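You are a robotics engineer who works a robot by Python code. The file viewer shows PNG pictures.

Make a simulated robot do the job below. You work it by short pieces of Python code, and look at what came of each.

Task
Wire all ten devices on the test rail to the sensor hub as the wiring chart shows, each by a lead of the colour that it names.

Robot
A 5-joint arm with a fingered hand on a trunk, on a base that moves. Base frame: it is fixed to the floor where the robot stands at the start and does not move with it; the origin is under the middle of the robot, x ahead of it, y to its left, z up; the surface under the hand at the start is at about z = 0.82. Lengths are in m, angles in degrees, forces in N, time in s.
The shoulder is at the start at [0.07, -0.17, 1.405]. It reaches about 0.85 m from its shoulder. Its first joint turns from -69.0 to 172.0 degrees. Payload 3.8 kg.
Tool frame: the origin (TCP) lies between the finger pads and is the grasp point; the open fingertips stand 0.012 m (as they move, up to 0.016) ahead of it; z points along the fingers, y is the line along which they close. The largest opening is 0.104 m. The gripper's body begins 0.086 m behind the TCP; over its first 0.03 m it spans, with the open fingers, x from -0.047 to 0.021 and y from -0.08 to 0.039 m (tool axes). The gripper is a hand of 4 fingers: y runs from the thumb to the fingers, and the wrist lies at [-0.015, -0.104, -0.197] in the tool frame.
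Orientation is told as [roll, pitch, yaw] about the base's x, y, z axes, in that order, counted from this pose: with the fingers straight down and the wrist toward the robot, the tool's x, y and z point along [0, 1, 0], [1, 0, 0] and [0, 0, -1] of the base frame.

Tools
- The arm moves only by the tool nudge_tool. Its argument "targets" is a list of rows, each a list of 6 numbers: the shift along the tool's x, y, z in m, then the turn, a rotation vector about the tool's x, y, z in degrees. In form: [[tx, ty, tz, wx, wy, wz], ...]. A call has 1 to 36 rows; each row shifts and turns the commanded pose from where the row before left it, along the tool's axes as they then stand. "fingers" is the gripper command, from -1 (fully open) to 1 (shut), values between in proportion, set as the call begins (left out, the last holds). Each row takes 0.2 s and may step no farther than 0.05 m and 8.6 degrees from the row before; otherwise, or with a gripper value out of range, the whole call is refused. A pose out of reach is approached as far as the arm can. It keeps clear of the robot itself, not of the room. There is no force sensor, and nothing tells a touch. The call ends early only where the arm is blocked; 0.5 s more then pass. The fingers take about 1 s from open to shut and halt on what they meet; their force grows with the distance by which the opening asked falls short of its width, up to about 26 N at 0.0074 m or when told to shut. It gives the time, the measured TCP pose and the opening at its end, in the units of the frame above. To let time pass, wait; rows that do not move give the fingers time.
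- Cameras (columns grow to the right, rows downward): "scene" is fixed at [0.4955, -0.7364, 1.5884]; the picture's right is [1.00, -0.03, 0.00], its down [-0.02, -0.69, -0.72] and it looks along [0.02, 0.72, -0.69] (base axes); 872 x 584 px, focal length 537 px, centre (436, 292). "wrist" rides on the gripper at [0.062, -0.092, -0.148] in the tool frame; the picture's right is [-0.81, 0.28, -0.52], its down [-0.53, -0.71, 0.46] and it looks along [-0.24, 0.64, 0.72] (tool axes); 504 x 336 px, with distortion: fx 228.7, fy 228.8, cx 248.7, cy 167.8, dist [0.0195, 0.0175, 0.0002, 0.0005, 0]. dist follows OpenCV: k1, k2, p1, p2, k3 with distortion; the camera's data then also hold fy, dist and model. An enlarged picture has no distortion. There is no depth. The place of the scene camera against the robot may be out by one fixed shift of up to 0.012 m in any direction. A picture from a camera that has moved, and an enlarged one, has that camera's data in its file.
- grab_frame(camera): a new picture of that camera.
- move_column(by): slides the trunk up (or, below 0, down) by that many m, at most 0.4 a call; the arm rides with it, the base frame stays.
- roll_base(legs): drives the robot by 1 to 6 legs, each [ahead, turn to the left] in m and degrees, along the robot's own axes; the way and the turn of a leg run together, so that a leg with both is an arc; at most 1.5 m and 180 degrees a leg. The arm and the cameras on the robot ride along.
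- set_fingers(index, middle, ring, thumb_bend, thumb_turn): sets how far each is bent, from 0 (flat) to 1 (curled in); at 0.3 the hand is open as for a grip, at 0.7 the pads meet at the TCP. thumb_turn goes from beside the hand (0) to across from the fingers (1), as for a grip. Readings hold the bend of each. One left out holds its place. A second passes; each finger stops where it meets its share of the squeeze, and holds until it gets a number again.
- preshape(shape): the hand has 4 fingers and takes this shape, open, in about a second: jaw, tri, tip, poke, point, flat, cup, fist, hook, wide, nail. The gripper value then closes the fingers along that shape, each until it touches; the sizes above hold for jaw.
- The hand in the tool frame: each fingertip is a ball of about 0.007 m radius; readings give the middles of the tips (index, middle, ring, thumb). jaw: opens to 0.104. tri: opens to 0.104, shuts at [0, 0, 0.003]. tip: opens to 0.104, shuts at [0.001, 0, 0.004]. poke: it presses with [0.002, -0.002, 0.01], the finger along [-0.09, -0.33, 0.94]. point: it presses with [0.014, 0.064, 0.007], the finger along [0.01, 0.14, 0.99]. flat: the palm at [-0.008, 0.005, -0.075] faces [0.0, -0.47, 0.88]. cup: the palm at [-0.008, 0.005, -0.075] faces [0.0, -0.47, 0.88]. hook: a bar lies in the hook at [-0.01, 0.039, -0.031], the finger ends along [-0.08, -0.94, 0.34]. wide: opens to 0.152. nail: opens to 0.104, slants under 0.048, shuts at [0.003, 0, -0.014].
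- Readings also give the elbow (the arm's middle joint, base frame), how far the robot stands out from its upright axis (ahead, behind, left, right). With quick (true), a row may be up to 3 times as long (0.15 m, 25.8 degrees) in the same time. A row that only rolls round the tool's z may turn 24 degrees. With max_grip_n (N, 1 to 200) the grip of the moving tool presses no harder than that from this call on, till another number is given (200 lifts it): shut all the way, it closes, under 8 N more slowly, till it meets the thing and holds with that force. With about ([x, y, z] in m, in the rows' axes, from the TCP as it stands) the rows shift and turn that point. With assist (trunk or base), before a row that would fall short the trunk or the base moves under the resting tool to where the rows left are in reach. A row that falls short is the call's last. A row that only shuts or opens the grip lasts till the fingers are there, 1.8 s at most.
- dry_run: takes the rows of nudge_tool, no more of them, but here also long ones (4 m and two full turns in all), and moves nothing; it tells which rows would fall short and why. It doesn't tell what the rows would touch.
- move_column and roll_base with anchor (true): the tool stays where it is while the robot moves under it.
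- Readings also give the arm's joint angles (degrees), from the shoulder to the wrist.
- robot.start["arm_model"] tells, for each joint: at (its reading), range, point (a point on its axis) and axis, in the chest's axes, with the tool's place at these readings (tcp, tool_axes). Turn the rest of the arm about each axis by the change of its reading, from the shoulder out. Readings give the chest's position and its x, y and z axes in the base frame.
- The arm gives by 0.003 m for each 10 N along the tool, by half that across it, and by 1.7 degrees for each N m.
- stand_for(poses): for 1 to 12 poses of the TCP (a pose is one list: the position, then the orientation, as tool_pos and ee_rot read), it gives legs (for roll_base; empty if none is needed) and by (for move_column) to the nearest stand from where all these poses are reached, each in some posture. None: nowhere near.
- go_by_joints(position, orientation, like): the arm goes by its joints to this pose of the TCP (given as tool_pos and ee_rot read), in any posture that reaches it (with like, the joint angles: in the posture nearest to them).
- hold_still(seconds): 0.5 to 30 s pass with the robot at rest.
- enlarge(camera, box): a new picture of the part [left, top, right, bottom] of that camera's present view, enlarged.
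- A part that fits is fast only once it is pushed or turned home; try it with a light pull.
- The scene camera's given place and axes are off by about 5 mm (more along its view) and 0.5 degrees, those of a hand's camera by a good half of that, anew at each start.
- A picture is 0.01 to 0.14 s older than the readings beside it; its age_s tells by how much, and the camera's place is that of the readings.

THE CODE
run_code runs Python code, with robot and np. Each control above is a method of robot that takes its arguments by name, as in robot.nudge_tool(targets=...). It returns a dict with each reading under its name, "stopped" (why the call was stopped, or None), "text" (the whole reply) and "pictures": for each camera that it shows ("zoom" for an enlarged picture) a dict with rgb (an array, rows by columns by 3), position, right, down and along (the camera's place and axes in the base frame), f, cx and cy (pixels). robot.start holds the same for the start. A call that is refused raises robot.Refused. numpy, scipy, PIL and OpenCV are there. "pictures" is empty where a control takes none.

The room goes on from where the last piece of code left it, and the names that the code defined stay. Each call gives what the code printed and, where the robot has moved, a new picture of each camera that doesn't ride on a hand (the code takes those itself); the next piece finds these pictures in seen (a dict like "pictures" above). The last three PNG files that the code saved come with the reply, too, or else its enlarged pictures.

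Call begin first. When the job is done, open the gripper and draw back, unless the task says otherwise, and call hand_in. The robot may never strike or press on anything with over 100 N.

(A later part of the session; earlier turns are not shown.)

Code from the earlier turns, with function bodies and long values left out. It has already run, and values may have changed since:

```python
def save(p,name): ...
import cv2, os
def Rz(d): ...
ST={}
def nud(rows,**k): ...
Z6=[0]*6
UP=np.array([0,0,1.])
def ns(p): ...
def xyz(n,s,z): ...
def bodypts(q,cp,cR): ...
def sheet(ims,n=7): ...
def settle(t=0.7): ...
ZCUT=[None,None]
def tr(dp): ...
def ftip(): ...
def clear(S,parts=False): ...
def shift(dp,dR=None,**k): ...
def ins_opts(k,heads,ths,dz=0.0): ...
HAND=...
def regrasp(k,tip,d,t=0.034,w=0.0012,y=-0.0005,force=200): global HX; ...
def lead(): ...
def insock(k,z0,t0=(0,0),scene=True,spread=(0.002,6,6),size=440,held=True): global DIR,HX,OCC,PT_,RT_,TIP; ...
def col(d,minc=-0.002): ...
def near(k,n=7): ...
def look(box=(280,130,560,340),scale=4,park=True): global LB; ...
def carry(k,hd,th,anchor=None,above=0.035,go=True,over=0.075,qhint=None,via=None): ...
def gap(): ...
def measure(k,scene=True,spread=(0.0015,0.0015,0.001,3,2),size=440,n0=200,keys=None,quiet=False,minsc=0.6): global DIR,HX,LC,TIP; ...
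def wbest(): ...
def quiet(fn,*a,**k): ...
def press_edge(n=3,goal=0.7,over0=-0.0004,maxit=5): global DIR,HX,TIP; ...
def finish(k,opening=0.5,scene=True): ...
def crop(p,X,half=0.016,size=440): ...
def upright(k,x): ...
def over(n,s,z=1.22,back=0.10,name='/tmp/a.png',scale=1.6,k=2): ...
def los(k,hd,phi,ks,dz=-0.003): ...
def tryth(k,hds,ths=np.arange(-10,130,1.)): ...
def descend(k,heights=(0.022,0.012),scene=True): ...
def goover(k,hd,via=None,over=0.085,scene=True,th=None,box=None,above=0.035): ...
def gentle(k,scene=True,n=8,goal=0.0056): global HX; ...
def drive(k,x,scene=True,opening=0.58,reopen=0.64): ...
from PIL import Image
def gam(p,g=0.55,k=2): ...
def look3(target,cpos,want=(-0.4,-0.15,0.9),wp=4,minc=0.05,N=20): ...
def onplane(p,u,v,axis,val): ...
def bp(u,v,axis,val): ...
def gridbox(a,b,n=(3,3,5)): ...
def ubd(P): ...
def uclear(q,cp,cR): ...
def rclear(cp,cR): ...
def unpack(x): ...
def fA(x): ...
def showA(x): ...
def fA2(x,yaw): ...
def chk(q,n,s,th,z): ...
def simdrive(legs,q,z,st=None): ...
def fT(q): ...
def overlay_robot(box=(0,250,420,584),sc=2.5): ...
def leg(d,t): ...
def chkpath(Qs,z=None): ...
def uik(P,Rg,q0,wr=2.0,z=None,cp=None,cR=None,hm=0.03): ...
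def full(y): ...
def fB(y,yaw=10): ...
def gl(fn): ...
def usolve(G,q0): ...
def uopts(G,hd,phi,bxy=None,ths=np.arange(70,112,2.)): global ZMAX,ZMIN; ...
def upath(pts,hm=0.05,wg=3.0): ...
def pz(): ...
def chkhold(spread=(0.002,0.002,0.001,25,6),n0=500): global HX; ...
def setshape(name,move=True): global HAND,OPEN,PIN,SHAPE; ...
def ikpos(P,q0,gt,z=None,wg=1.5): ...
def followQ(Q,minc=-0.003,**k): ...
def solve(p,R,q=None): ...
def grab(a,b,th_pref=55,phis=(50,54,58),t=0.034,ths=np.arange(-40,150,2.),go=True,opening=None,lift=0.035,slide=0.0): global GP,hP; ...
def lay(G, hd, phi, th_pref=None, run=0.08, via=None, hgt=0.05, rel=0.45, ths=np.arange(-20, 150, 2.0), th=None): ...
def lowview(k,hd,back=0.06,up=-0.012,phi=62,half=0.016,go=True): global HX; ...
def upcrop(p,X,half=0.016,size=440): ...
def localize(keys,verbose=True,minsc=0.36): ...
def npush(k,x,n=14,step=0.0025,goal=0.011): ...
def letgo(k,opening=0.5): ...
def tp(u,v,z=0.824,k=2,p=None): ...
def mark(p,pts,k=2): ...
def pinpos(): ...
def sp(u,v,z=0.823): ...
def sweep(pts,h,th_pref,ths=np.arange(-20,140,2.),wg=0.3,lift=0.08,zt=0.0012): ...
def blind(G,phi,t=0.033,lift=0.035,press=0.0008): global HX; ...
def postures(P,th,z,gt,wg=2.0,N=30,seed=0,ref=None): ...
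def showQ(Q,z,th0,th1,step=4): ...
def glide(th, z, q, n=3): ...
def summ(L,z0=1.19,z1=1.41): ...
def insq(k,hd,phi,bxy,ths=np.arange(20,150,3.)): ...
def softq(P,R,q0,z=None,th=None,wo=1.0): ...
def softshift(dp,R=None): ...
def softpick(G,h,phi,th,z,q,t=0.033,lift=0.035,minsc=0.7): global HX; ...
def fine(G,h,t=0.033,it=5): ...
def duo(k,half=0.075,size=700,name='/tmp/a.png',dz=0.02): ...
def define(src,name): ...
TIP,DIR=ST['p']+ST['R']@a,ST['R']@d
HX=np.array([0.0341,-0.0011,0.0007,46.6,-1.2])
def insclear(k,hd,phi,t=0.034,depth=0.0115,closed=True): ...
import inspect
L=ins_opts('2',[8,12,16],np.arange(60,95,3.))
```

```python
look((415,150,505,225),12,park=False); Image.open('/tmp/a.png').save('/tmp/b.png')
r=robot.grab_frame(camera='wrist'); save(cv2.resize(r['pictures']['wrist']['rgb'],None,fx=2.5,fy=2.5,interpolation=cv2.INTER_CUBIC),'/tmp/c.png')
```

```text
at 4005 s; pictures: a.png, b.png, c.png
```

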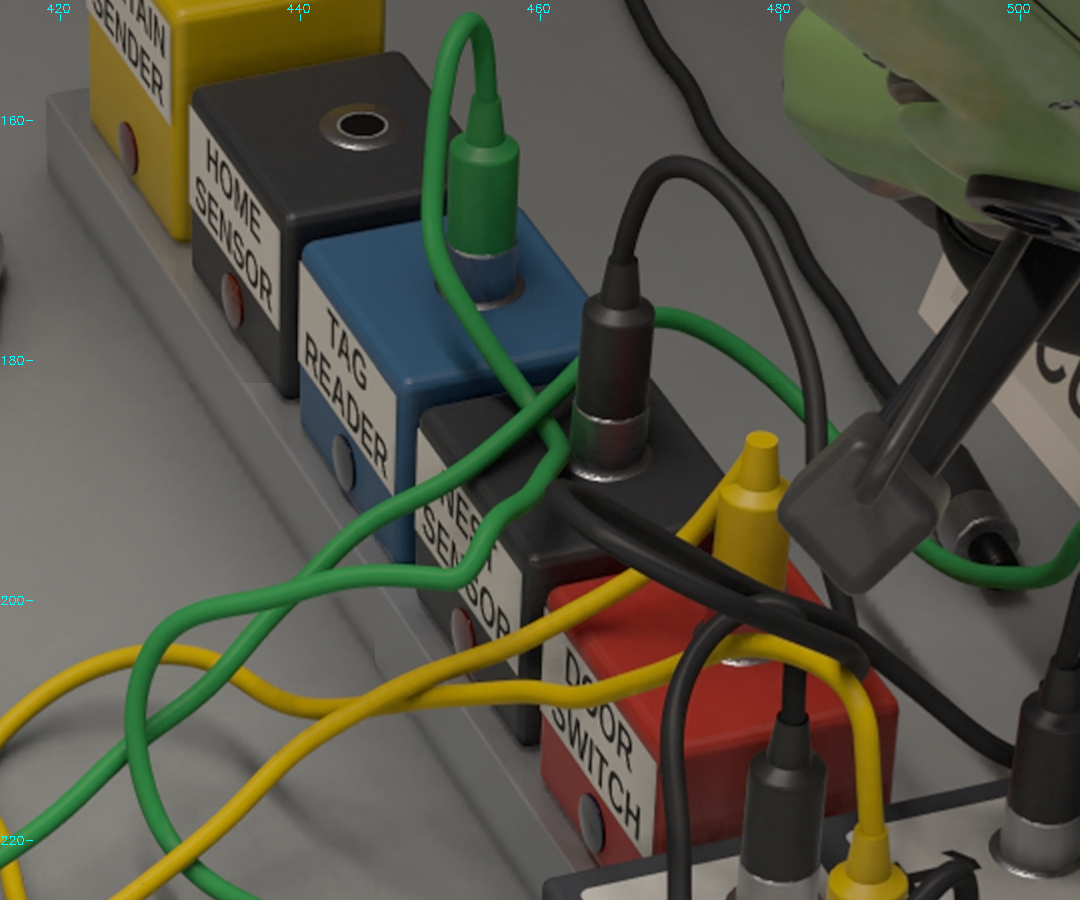

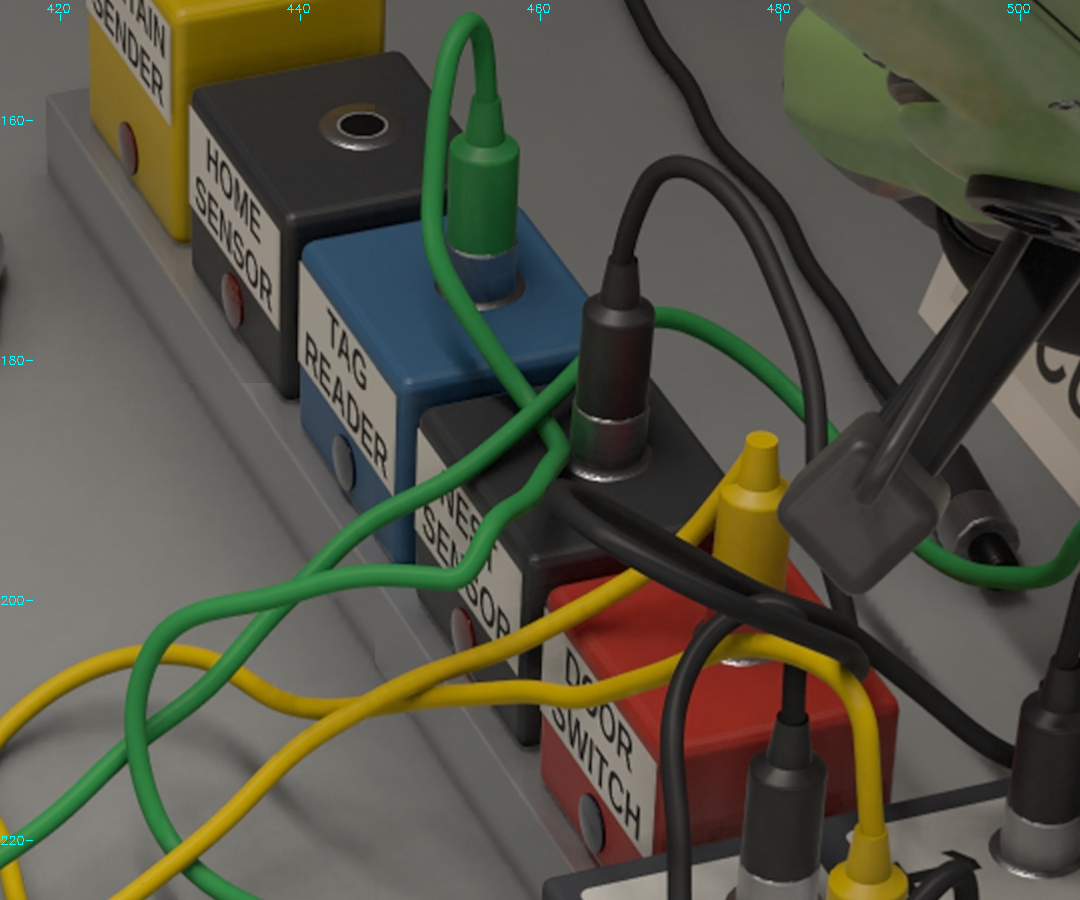

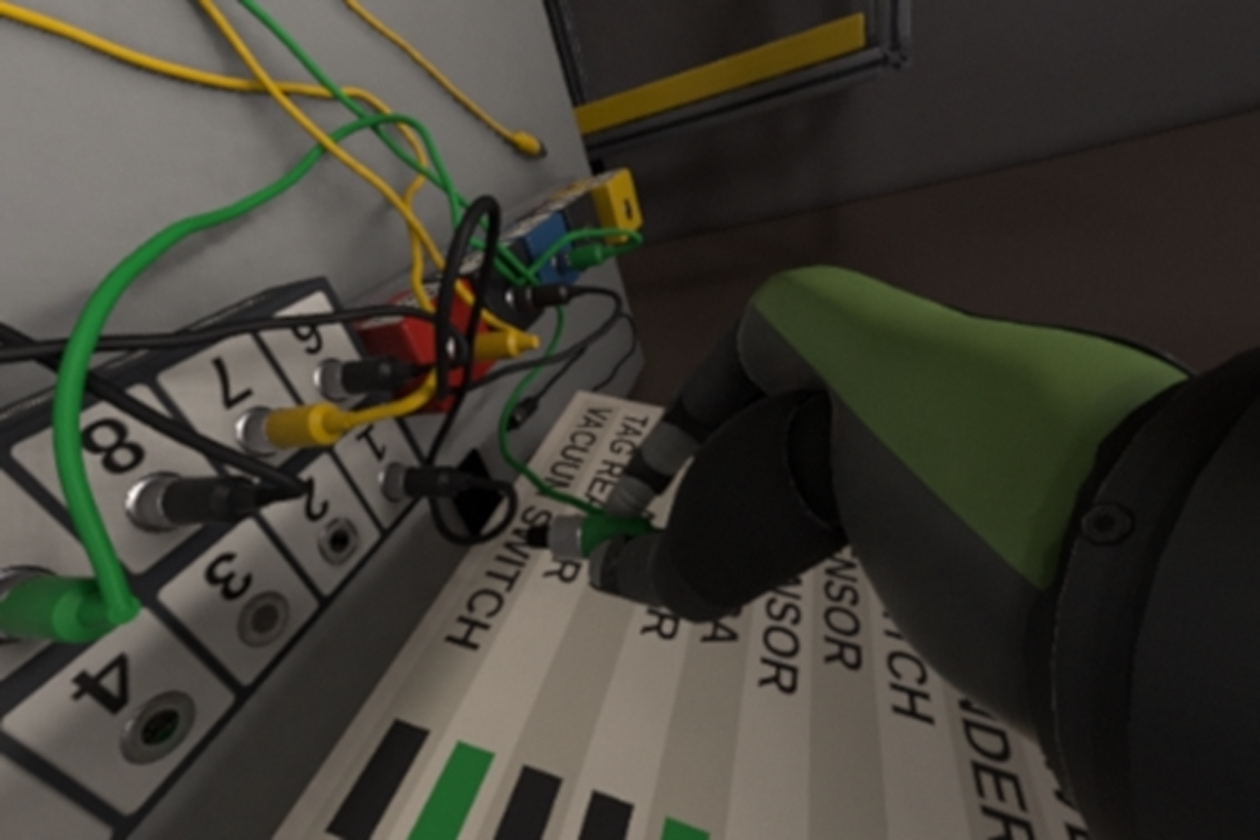

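```python
col(-0.045); settle(0.5)
o=measure('2',scene=True,spread=(0.002,0.002,0.0015,10,6),n0=600); print('w',wbest(),'gap',gap(),ftip(),headnow2()); save(sheet(o,len(o)),'/tmp/b.png'); duo('2')
```

```text
loc [-0.2  1.1  0.4] [-0.   0.1  1.3] socks ['2', '4'] patches 2/2 rms 0.5 learnt 0
HX [34.4  4.1 -1.3 41.6 -3.9] [1.3, 1.02] | tip-sock n,s,z [-2.1  1.1 45.1] tilt [-3.8 -1.4] gap 23.8
w 3.3 gap 23.8 [  1.   10.    4.8  -0.6 -13.8   3.1] 16.23464229276934
at 4006 s; pictures: scene, b.png, a.png
```

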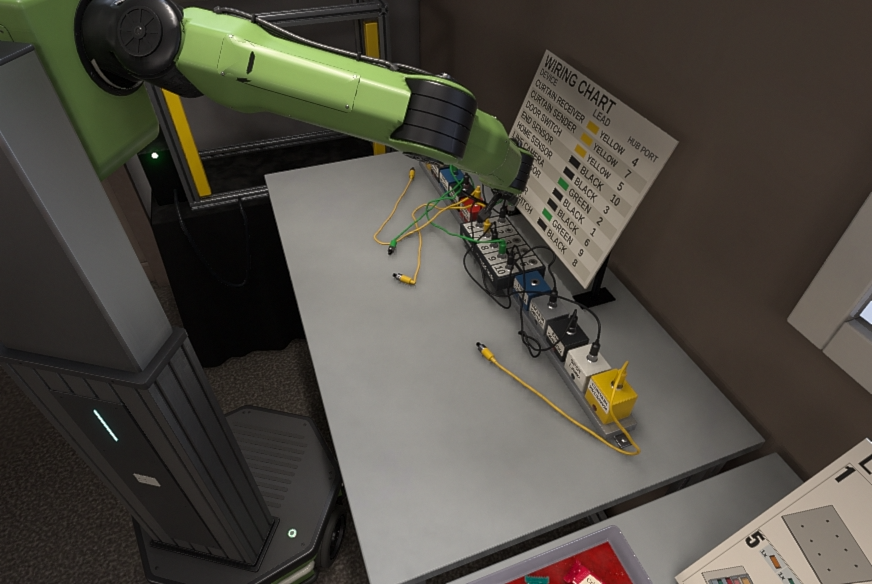

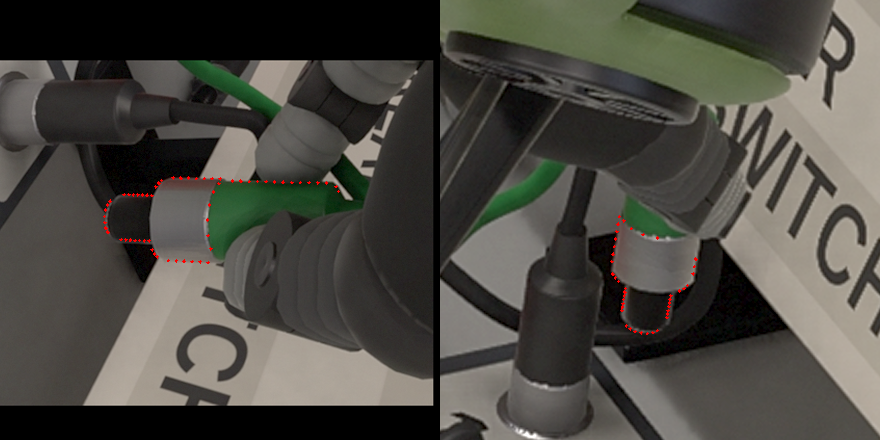

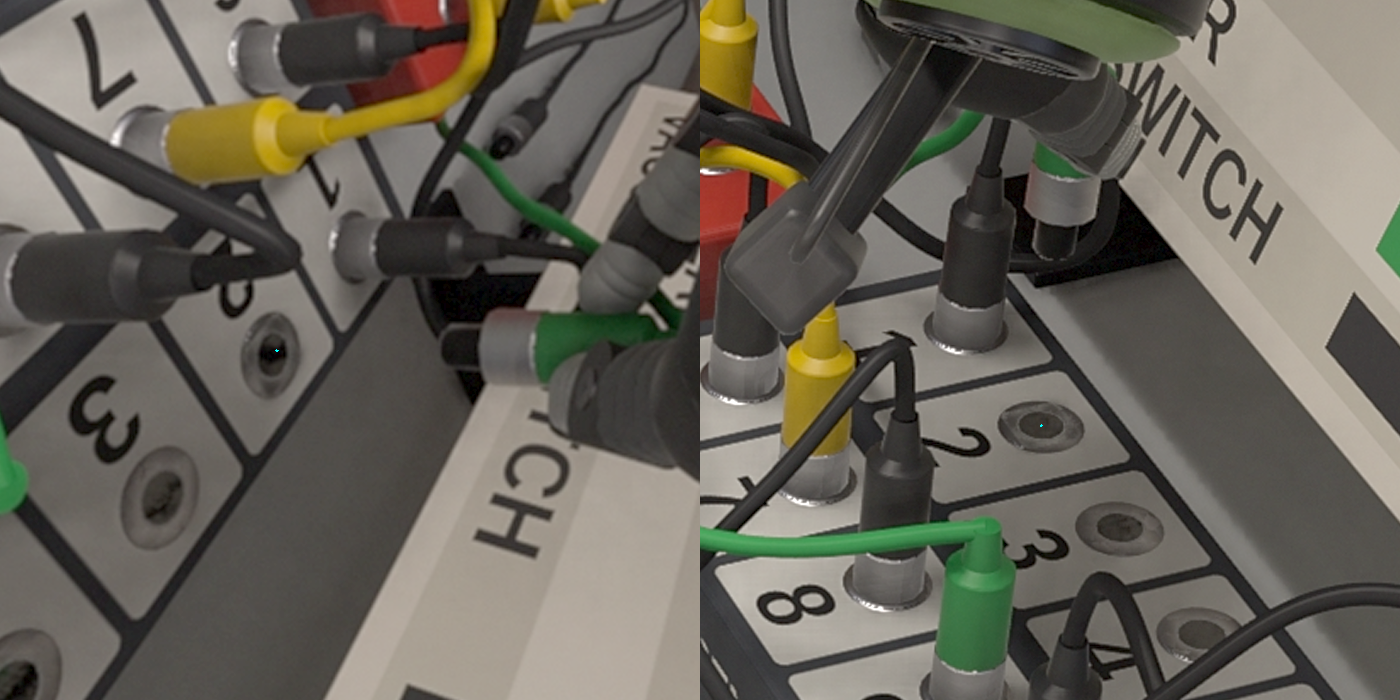

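```python
repose('2',12,0.020)
o=measure('2',scene=True,spread=(0.001,0.001,0.001,3,3),n0=400); print('w',wbest(),'gap',gap(),ftip(),headnow2()); save(sheet(o,len(o)),'/tmp/b.png'); duo('2')
```

```text
loc [1.  0.2 0.1] [-0.7 -0.7  0.3] socks ['2', '4'] patches 0/0 rms 0.5 learnt 0
HX [34.4  3.5 -1.6 39.  -3.3] [1.31, 0.89] | tip-sock n,s,z [ 1.   0.1 17. ] tilt [2.4 0.9] gap 23.8
w 3.1 gap 23.8 [  1.   10.    4.8  -0.6 -13.8   3.1] 15.974409158220123
at 4010 s; pictures: scene, b.png, a.png
```

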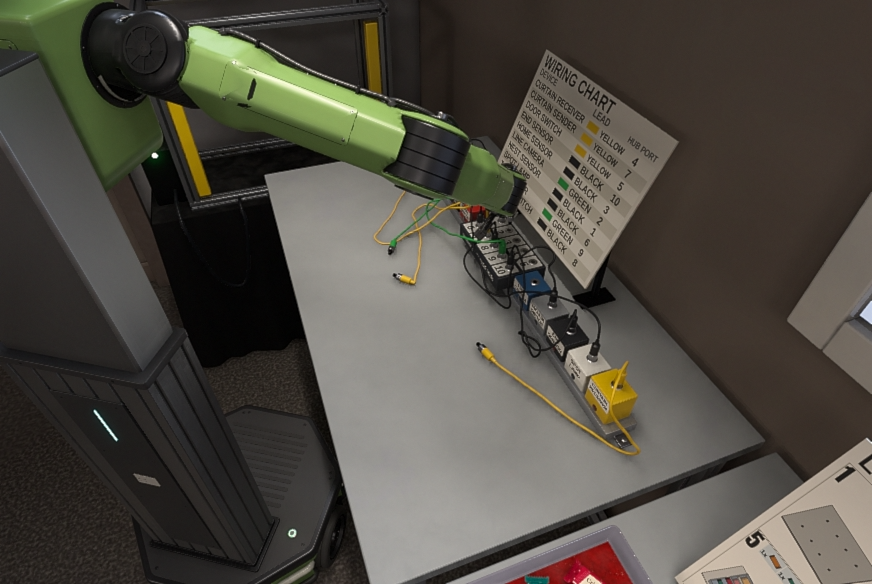

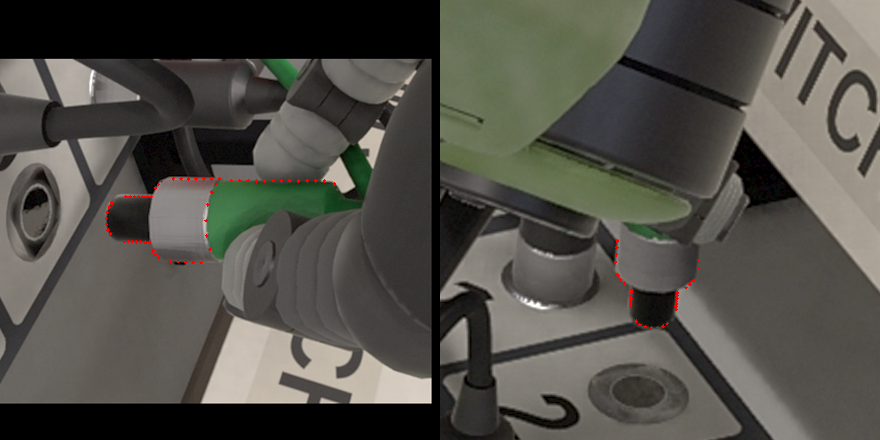

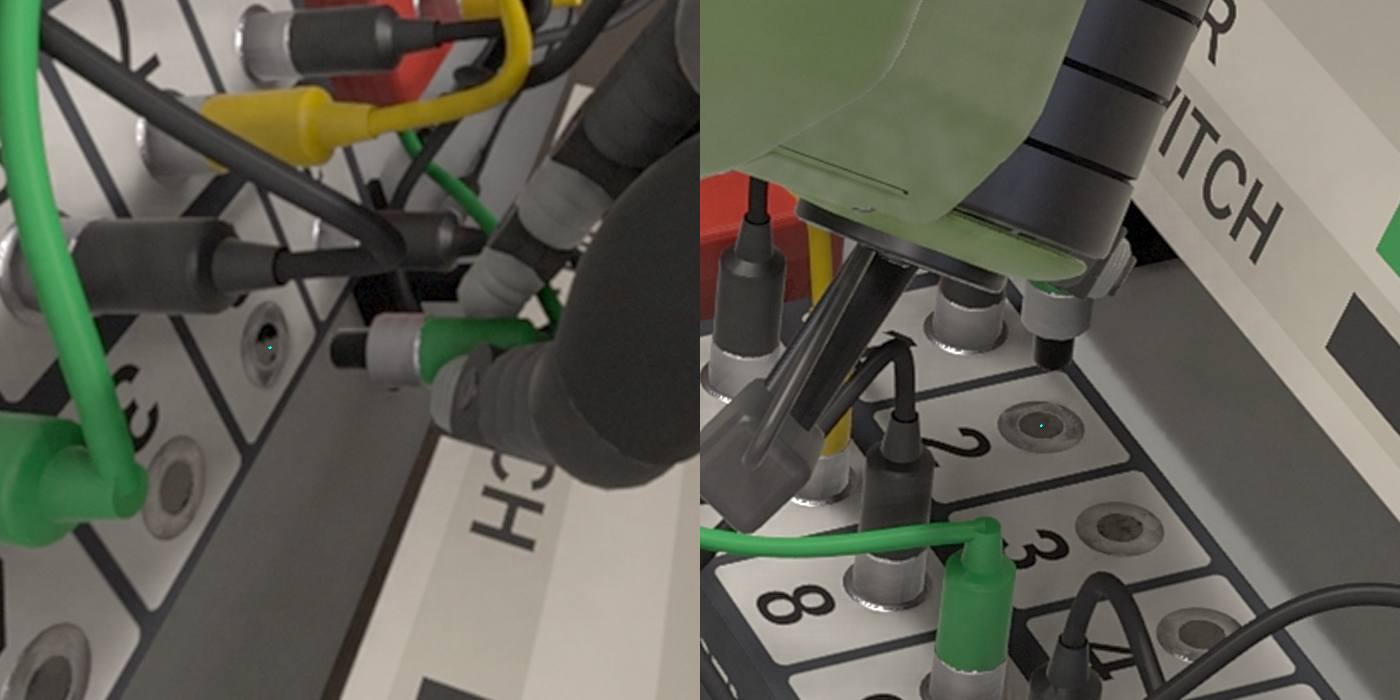

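```python
cam=ST['p']+ST['R']@np.array([0.062,-0.092,-0.148]); print(np.round(ns(cam),4)); print(np.round(HAND,3))
S=bodypts(ST['q'],ST['cp']-UP*0.028,Rz(76)); print(np.round(clear(S),3))
```

```text
[ 0.5871 -0.1398  0.9923]
[[ 0.001  0.018  0.004  0.008]
 [ 0.001 -0.018  0.004  0.008]
 [ 0.001  0.025 -0.016  0.01 ]
 [ 0.002  0.031 -0.038  0.011]
 [ 0.004  0.029 -0.062  0.012]
 [ 0.001 -0.03  -0.015  0.011]
 [ 0.002 -0.038 -0.03   0.011]
 [ 0.003 -0.042 -0.048  0.013]
 [ 0.007 -0.038 -0.068  0.016]
 [ 0.008 -0.036 -0.09   0.018]
 [-0.01   0.016 -0.031  0.011]
 [-0.01   0.    -0.033  0.009]
 [-0.028  0.016 -0.036  0.011]
 [-0.026 -0.002 -0.038  0.009]
 [-0.026  0.022 -0.085  0.019]
 [ 0.002  0.022 -0.085  0.02 ]
 [-0.012 -0.015 -0.115  0.034]
 [-0.013 -0.06  -0.145  0.038]
 [ 0.066 -0.094 -0.158  0.022]
 [-0.015 -0.104 -0.197  0.048]]
[0.006 0.016 0.01  0.008 0.017 0.026 0.017 0.011 0.011 0.025 0.019 0.022 0.025 0.037 0.046 0.026 0.041 0.059 0.069 0.092 0.415 0.389 0.369 0.349 0.307 0.322
 0.259 0.2   0.142 0.08 ]
at 4010 s; pictures: none, as the robot has not moved
```

```python
ok=align3('2'); print(ok)
```

```text
loc [1.  0.2 0.1] [-0.7 -0.7  0.3] socks ['2', '4'] patches 0/0 rms 0.5 learnt 0
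HX [34.4  3.5 -1.6 39.  -3.1] [1.29, 0.91] | tip-sock n,s,z [ 1.   0.1 17. ] tilt [2.4 1. ] gap 23.8
HX [34.1  3.1 -1.8 38.6 -3. ] [1.19, 0.84] | tip-sock n,s,z [0.1 0.1 4.4] tilt [2.8 1.3] gap 23.8
head 15.9 w 3.0 [  1.   10.    4.8  -0.6 -13.8   3.1]
True
at 4012 s; pictures: scene, a.png
```

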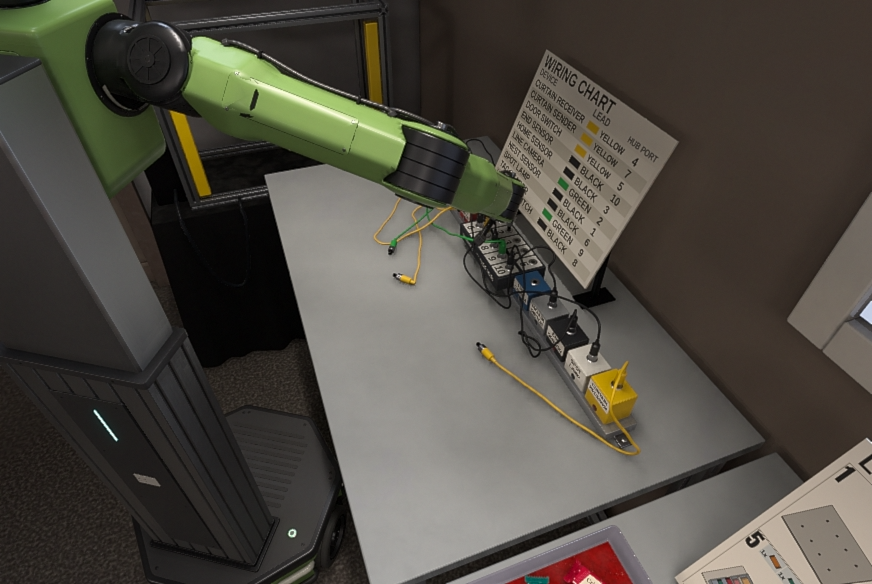

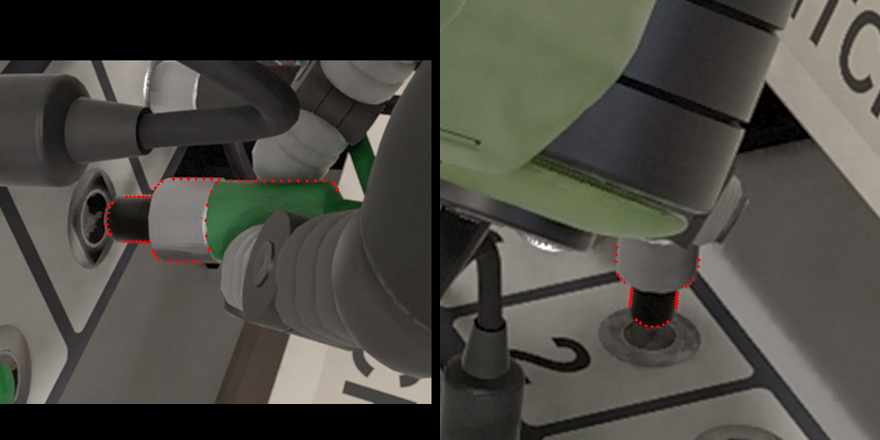

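```python
localize(near('2',5),teach=True); nud([Z6],fingers=1,max_grip_n=13); settle(0.5)
x=enter2('2',goal=0.0056); print(x,HX,gap())
```

```text
loc [-0.5 -0.3 -0.1] [-0.1  0.4 -0. ] socks ['4'] patches 1/1 rms 0.1 learnt 3
2 depth 2.3 tilt n 1.7 s -1.0 [0.91, 0.32] HX [34.4  4.1 -0.7 40.  -5. ] tool [-6.9 -0.2 34.9] [  0.7  11.5   5.3  -0.8 -11.8   3.3]
2 depth 2.1 tilt n -3.6 s -2.7 [0.53, 0.33] HX [31.1  7.6 -0.2 45.6 -5.3] tool [-7.1 -0.4 32.3] [ 4.7  6.9  4.1 -0.7 -7.7  2.4]
2 depth 0.5 tilt n -9.6 s -2.7 [0.51, 0.6] HX [28.5 10.8 -0.2 51.4 -4.4] tool [-7.1 -1.2 32.2] [ 2.   3.5  4.2 -1.9 -6.1  3.2]
[ 0.0005 -9.6092 -2.7239  0.      0.0001] [ 0.0285  0.0108 -0.0002 51.4401 -4.3761] 9.6
at 4019 s; pictures: scene, a.png
```

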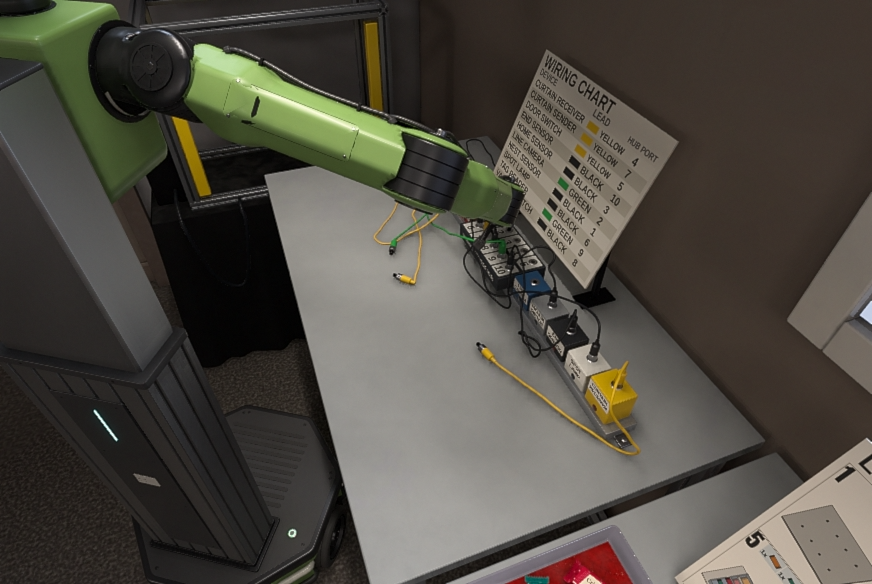

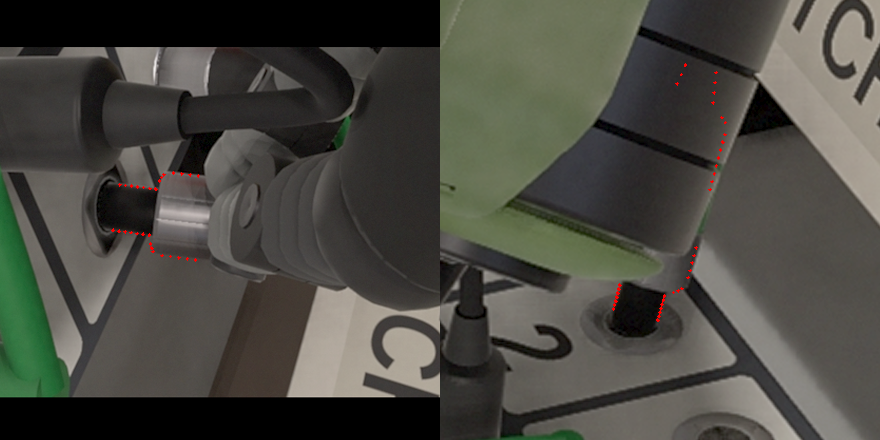

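```python
duo('2',half=0.05,size=800); print(gap(),ftip(),np.round(ns(pinpos()),4))
```

```text
9.6 [ 2.   3.5  4.2 -1.9 -6.1  3.2] [ 0.7102 -0.0157  0.903 ]
    X=SOCK[k]; Lc=localize([j for j in near(k,5) if j!=k],verbose=False); views=[applyloc(zf('wrist',X+UP*0.018,4.5),Lc)]; pt,Rt=PT_,RT_=tool_from_cam(views[0])
    if scene: views.append(zf('scene',X+UP*0.02,6))
    OCC=occluders(pt,Rt); ZCUT[0]=X[2]+0.0005; ft=ftip(); ym=(ft[1]+ft[4])/2000+0.0005; hold=gap()<28.5
        x,s=fitplug(views,mk,[z0,t0[0],t0[1],0,0],list(spread)+[0.0003,0.0003],prior=lambda x:0.02*((x[3]/0.0003)**2+(x[4]/0.0003)**2)+(0.02*((yof(x)-ym)/0.0009)**2 if hold else 0),n0=250); ims=[overlay(p,*mk(x),half=0.04,size=size) for p in views]
    finally: OCC=None; ZCUT[0]=None
    TIP,DIR=mk(x); a,d=Rt.T@(TIP-pt),Rt.T@DIR; phi=np.degrees(np.arctan2(d[0],d[2])); t=(a-PIN)@d; r=a-t*d-PIN
    HX=np.array([t,r@np.array([-np.cos(np.radians(phi)),0,np.sin(np.radians(phi))]),r[1],phi,np.degrees(np.arcsin(d[1]))])
    print(k,'depth %.1f tilt n %.1f s %.1f'%(x[0]*1000,x[1],x[2]),s,'HX',np.round(HX*[1000,1000,1000,1,1],1),'tool',np.round(ns(pt-X)*1000,1),ftip()); return x,ims
at 4019 s; pictures: a.png
```

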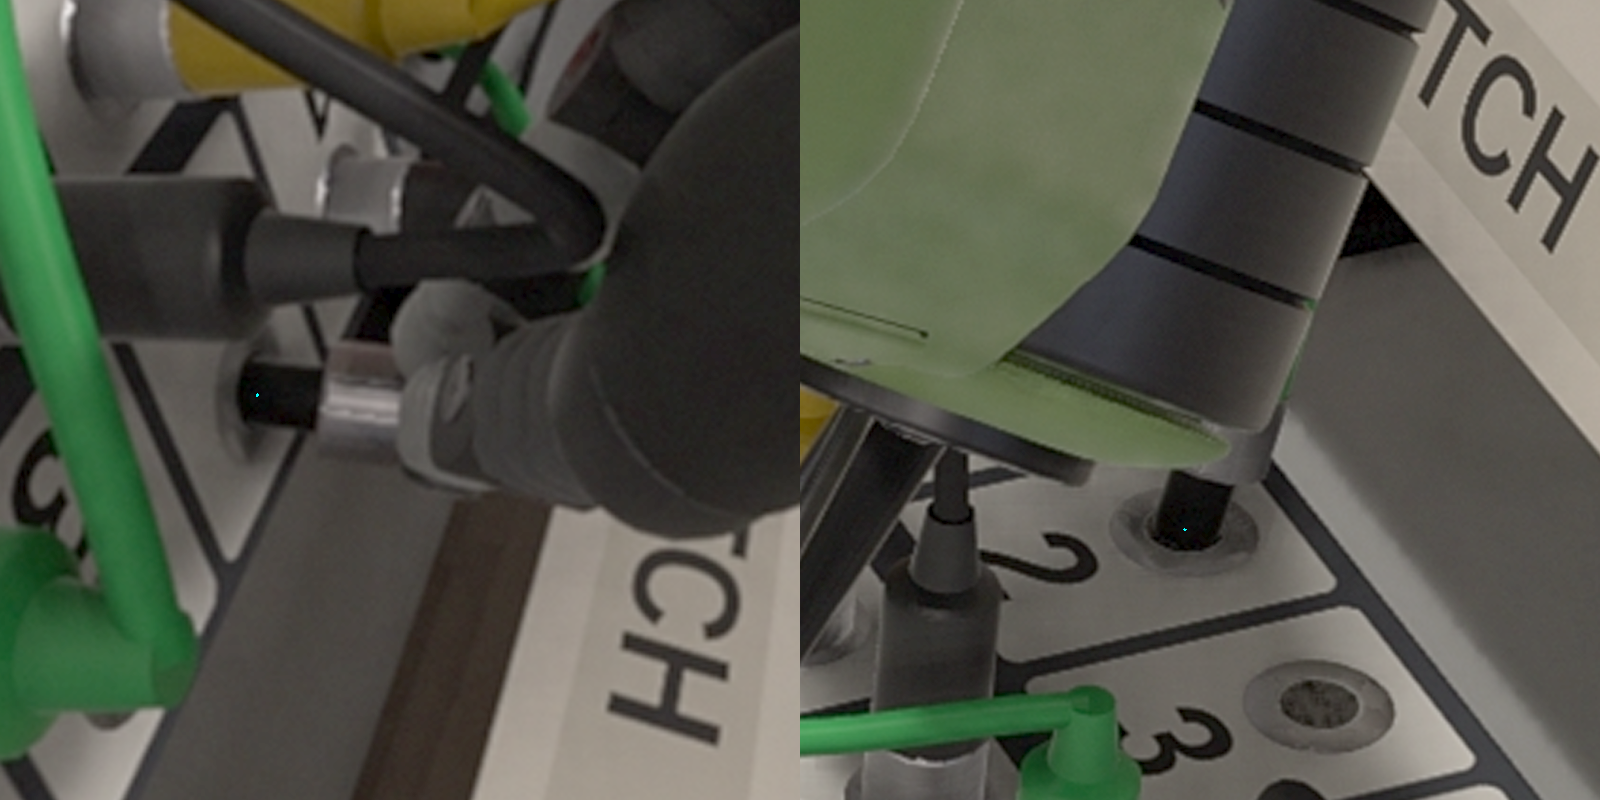

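```python
for f in (0.85,0.75,0.68,0.62):
    nud([Z6]*2,fingers=f); settle(0.5); print(f,gap(),ftip())
x,o=insock('2',0.002,(-10,-2),scene=True,spread=(0.002,8,8)); save(sheet(o,len(o)),'/tmp/b.png'); duo('2',half=0.05,size=800)
```

```text
0.85 22.8 [  1.8  12.4   5.   -0.2 -10.4   3. ]
0.75 28.7 [ -0.3  14.8   4.2   0.5 -13.9   3.1]
0.68 32.6 [  0.   16.4   5.1  -0.3 -16.2   2. ]
0.62 37.3 [  0.5  18.4   3.7  -1.2 -18.9   3. ]
2 depth 0.8 tilt n 0.7 s -2.5 [1.03, 0.3] HX [29.8  5.1  1.3 41.5 -6.4] tool [-6.9 -1.5 31.9] [  0.5  18.4   3.7  -1.2 -18.9   3. ]
at 4025 s; pictures: scene, b.png, a.png
```

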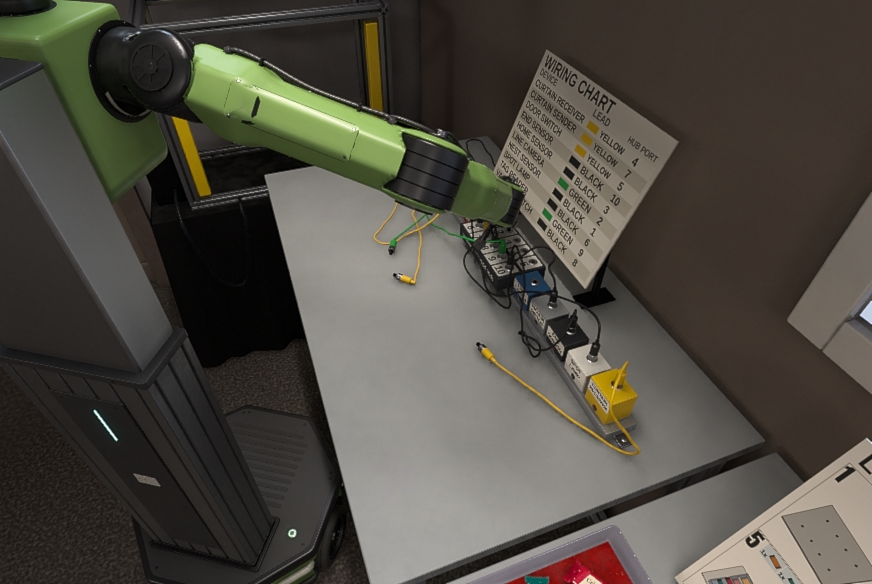

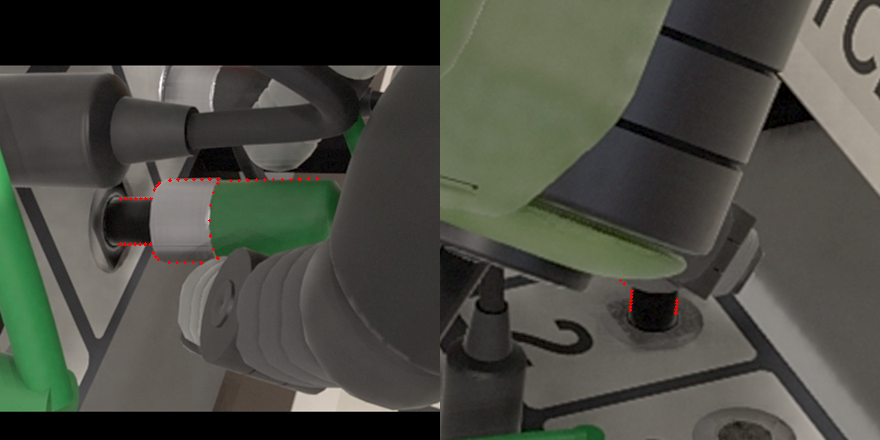

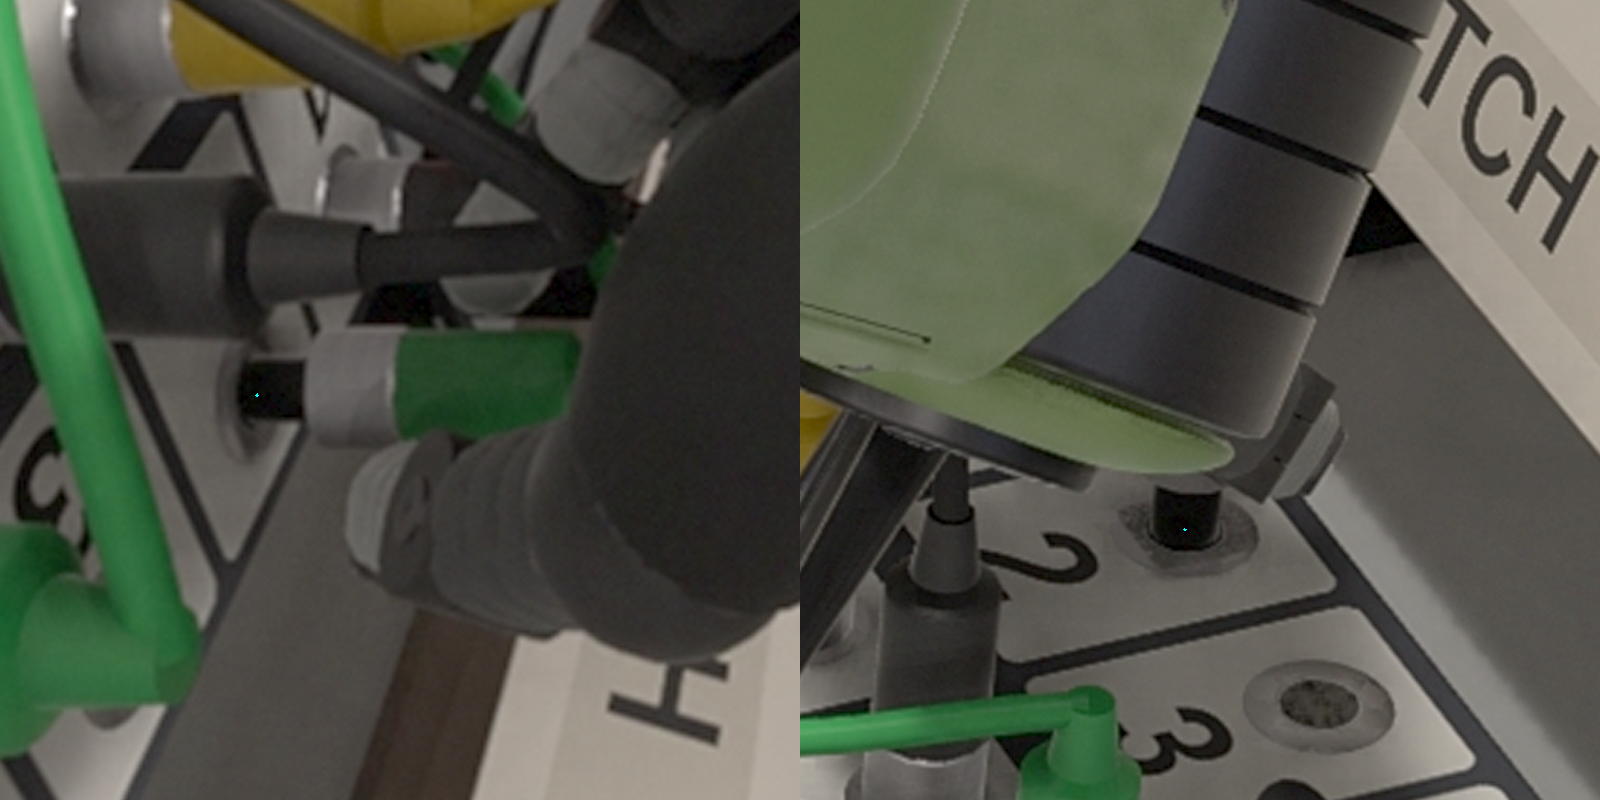

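```python
regrasp('2',TIP.copy(),DIR.copy(),t=0.034,w=0.0003,y=0.0,force=13)
x,o=insock('2',0.001,(0,0),scene=True,spread=(0.002,6,6)); save(sheet(o,len(o)),'/tmp/a.png'); print(gap(),wbest())
```

```text
regrasp shift [4.4 2.4 4.3]
 regrasp shift [-0.3  0.1  0.5]
2 depth 1.5 tilt n -18.1 s -5.8 [0.81, 0.64] HX [32.4 11.4 -0.5 60.  -5.5] tool [-2.4  0.7 35.7] [ 0.3  7.9  3.1 -0.1 -8.6  1.8]
16.5 11.6
at 4028 s; pictures: scene, a.png
```

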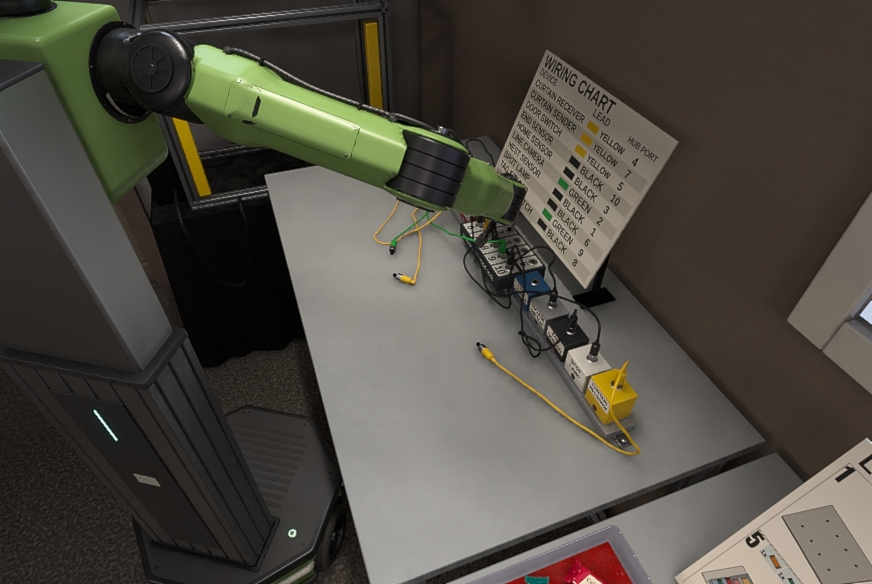

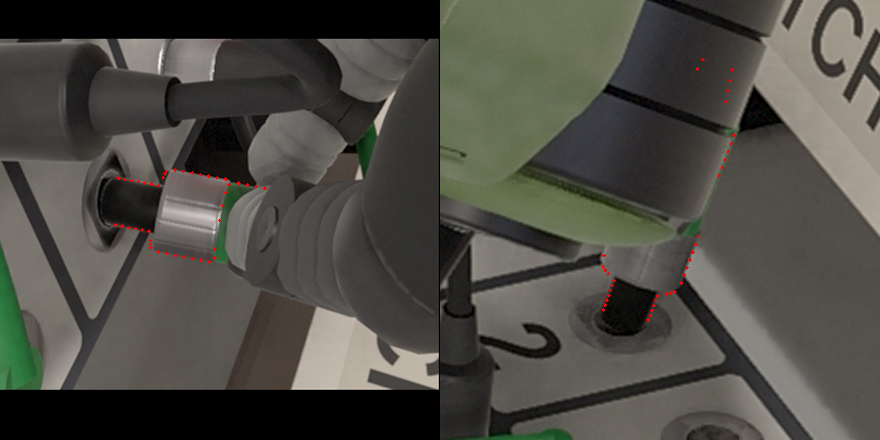

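```python
for f in (0.85,0.75,0.68,0.60):
    nud([Z6]*2,fingers=f); settle(0.5); print(f,gap(),ftip())
x,o=insock('2',0.002,(-6,-2),scene=True,spread=(0.002,8,8)); save(sheet(o,len(o)),'/tmp/b.png'); duo('2',half=0.08,size=800,dz=0.05)
print([ (k,v) for k,v in robot.hold_still(seconds=0.5).items() if k not in('pictures','text')])
```

```text
0.85 22.9 [  0.5  10.8   4.3  -0.5 -12.1   2.6]
0.75 28.5 [  1.4  13.1   4.   -1.  -15.4   2.3]
0.68 31.9 [ -0.1  14.9   3.6   0.2 -17.    2.7]
0.6 35.4 [ -0.8  17.1   3.3   0.2 -18.3   3.3]
2 depth 0.4 tilt n -5.5 s 0.9 [1.04, 0.44] HX [32.9  3.4 -2.6 46.9 -1.8] tool [-2.4  0.8 35.6] [ -0.8  17.1   3.3   0.2 -18.3   3.3]
[('stopped', None), ('time', 4033.0), ('tool_pos', [0.6802, 0.2136, 0.9109]), ('ee_rot', [-41.6, -3.7, 120.3]), ('opening', 0.0235), ('shape', 'tip'), ('bend', [0.62, 0.93, 0.95, 0.61, 1.0]), ('fingertips', [[-0.0008, 0.0171, 0.0033], [-0.0084, -0.004, -0.0468], [-0.0253, -0.0073, -0.0564], [0.0002, -0.0183, 0.0033]]), ('joint angles', [-34.7, 77.1, 0.0, 77.8, 0.0, 16.0, 21.6]), ('elbow', [0.4998, -0.132, 1.2304]), ('trunk travel left (down, up)', [-0.762, 0.178]), ('robot x, y, heading', [-0.0008, -0.0613, 76.0]), ('stands out', [0.457, 0.272, 0.309, 0.635]), ('chest position', [0.0014, -0.0605, 1.3098]), ('chest axes', [[0.2398, 0.9708, 0.0], [-0.9708, 0.2398, 0.0003], [0.0003, -0.0001, 1.0]])]
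at 4033 s; pictures: scene, b.png, a.png
```

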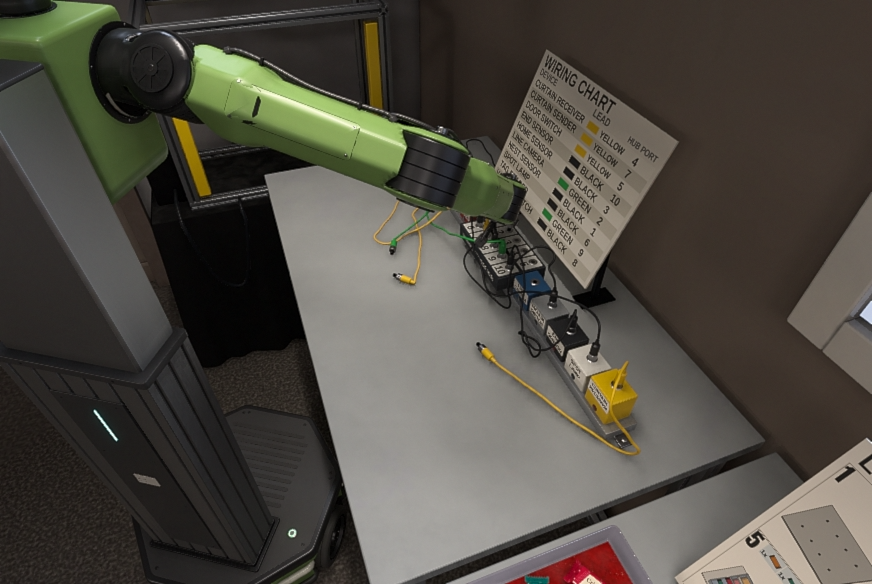

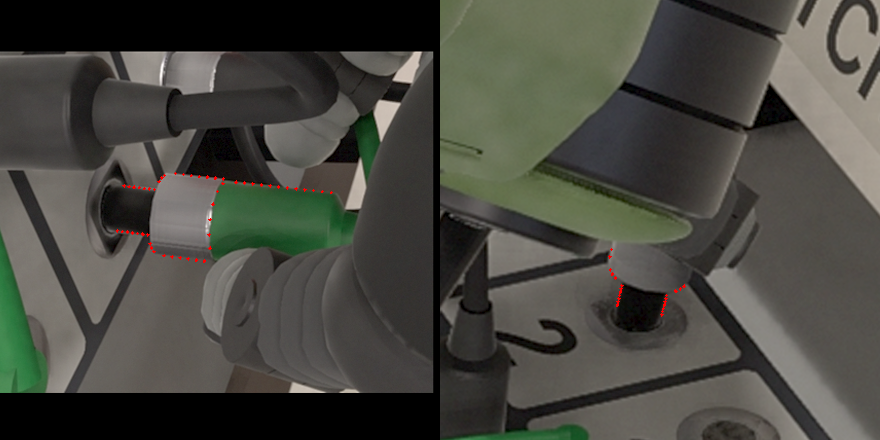

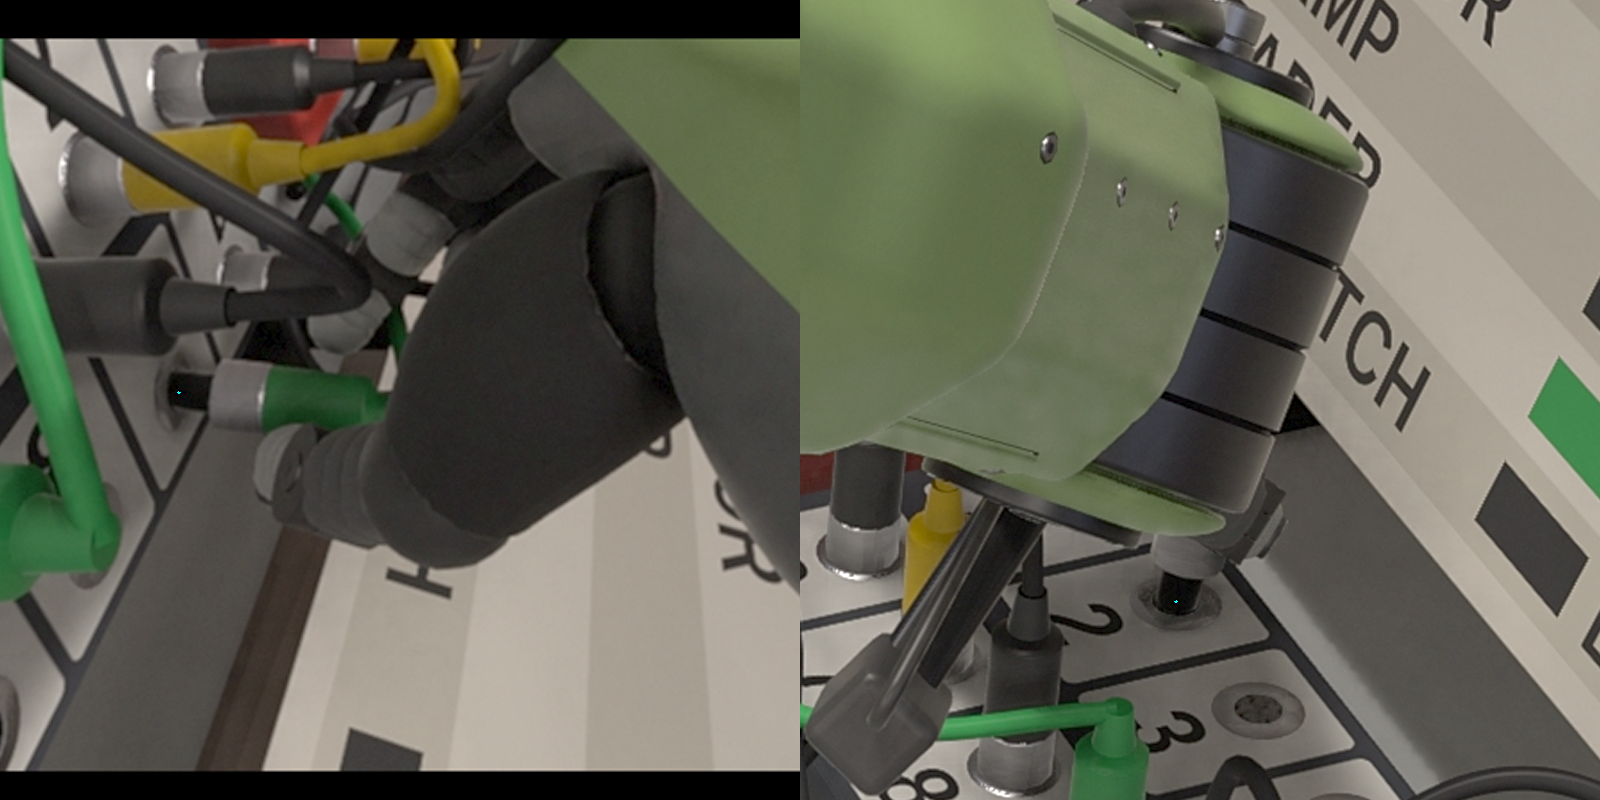

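```python
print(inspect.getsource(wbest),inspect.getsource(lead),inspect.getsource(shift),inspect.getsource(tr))
shift(-UP*0.005); settle(0.5)
x,o=insock('2',0.001,(-4,0),scene=True,spread=(0.002,8,8)); save(sheet(o,len(o)),'/tmp/b.png'); duo('2',half=0.06,size=800,dz=0.03)
```

```text
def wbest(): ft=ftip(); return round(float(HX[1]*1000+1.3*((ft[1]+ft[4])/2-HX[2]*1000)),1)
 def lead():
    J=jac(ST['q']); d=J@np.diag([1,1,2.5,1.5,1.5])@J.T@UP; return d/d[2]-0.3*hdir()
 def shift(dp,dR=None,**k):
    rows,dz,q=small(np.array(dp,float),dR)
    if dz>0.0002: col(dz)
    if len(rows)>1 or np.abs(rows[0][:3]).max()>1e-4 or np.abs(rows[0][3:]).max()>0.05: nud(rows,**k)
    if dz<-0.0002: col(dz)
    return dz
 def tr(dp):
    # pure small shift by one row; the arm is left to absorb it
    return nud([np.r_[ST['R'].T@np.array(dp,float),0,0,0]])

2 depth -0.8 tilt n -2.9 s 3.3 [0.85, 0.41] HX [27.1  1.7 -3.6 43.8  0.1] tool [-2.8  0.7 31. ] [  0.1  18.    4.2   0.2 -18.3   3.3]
at 4034 s; pictures: scene, b.png, a.png
```

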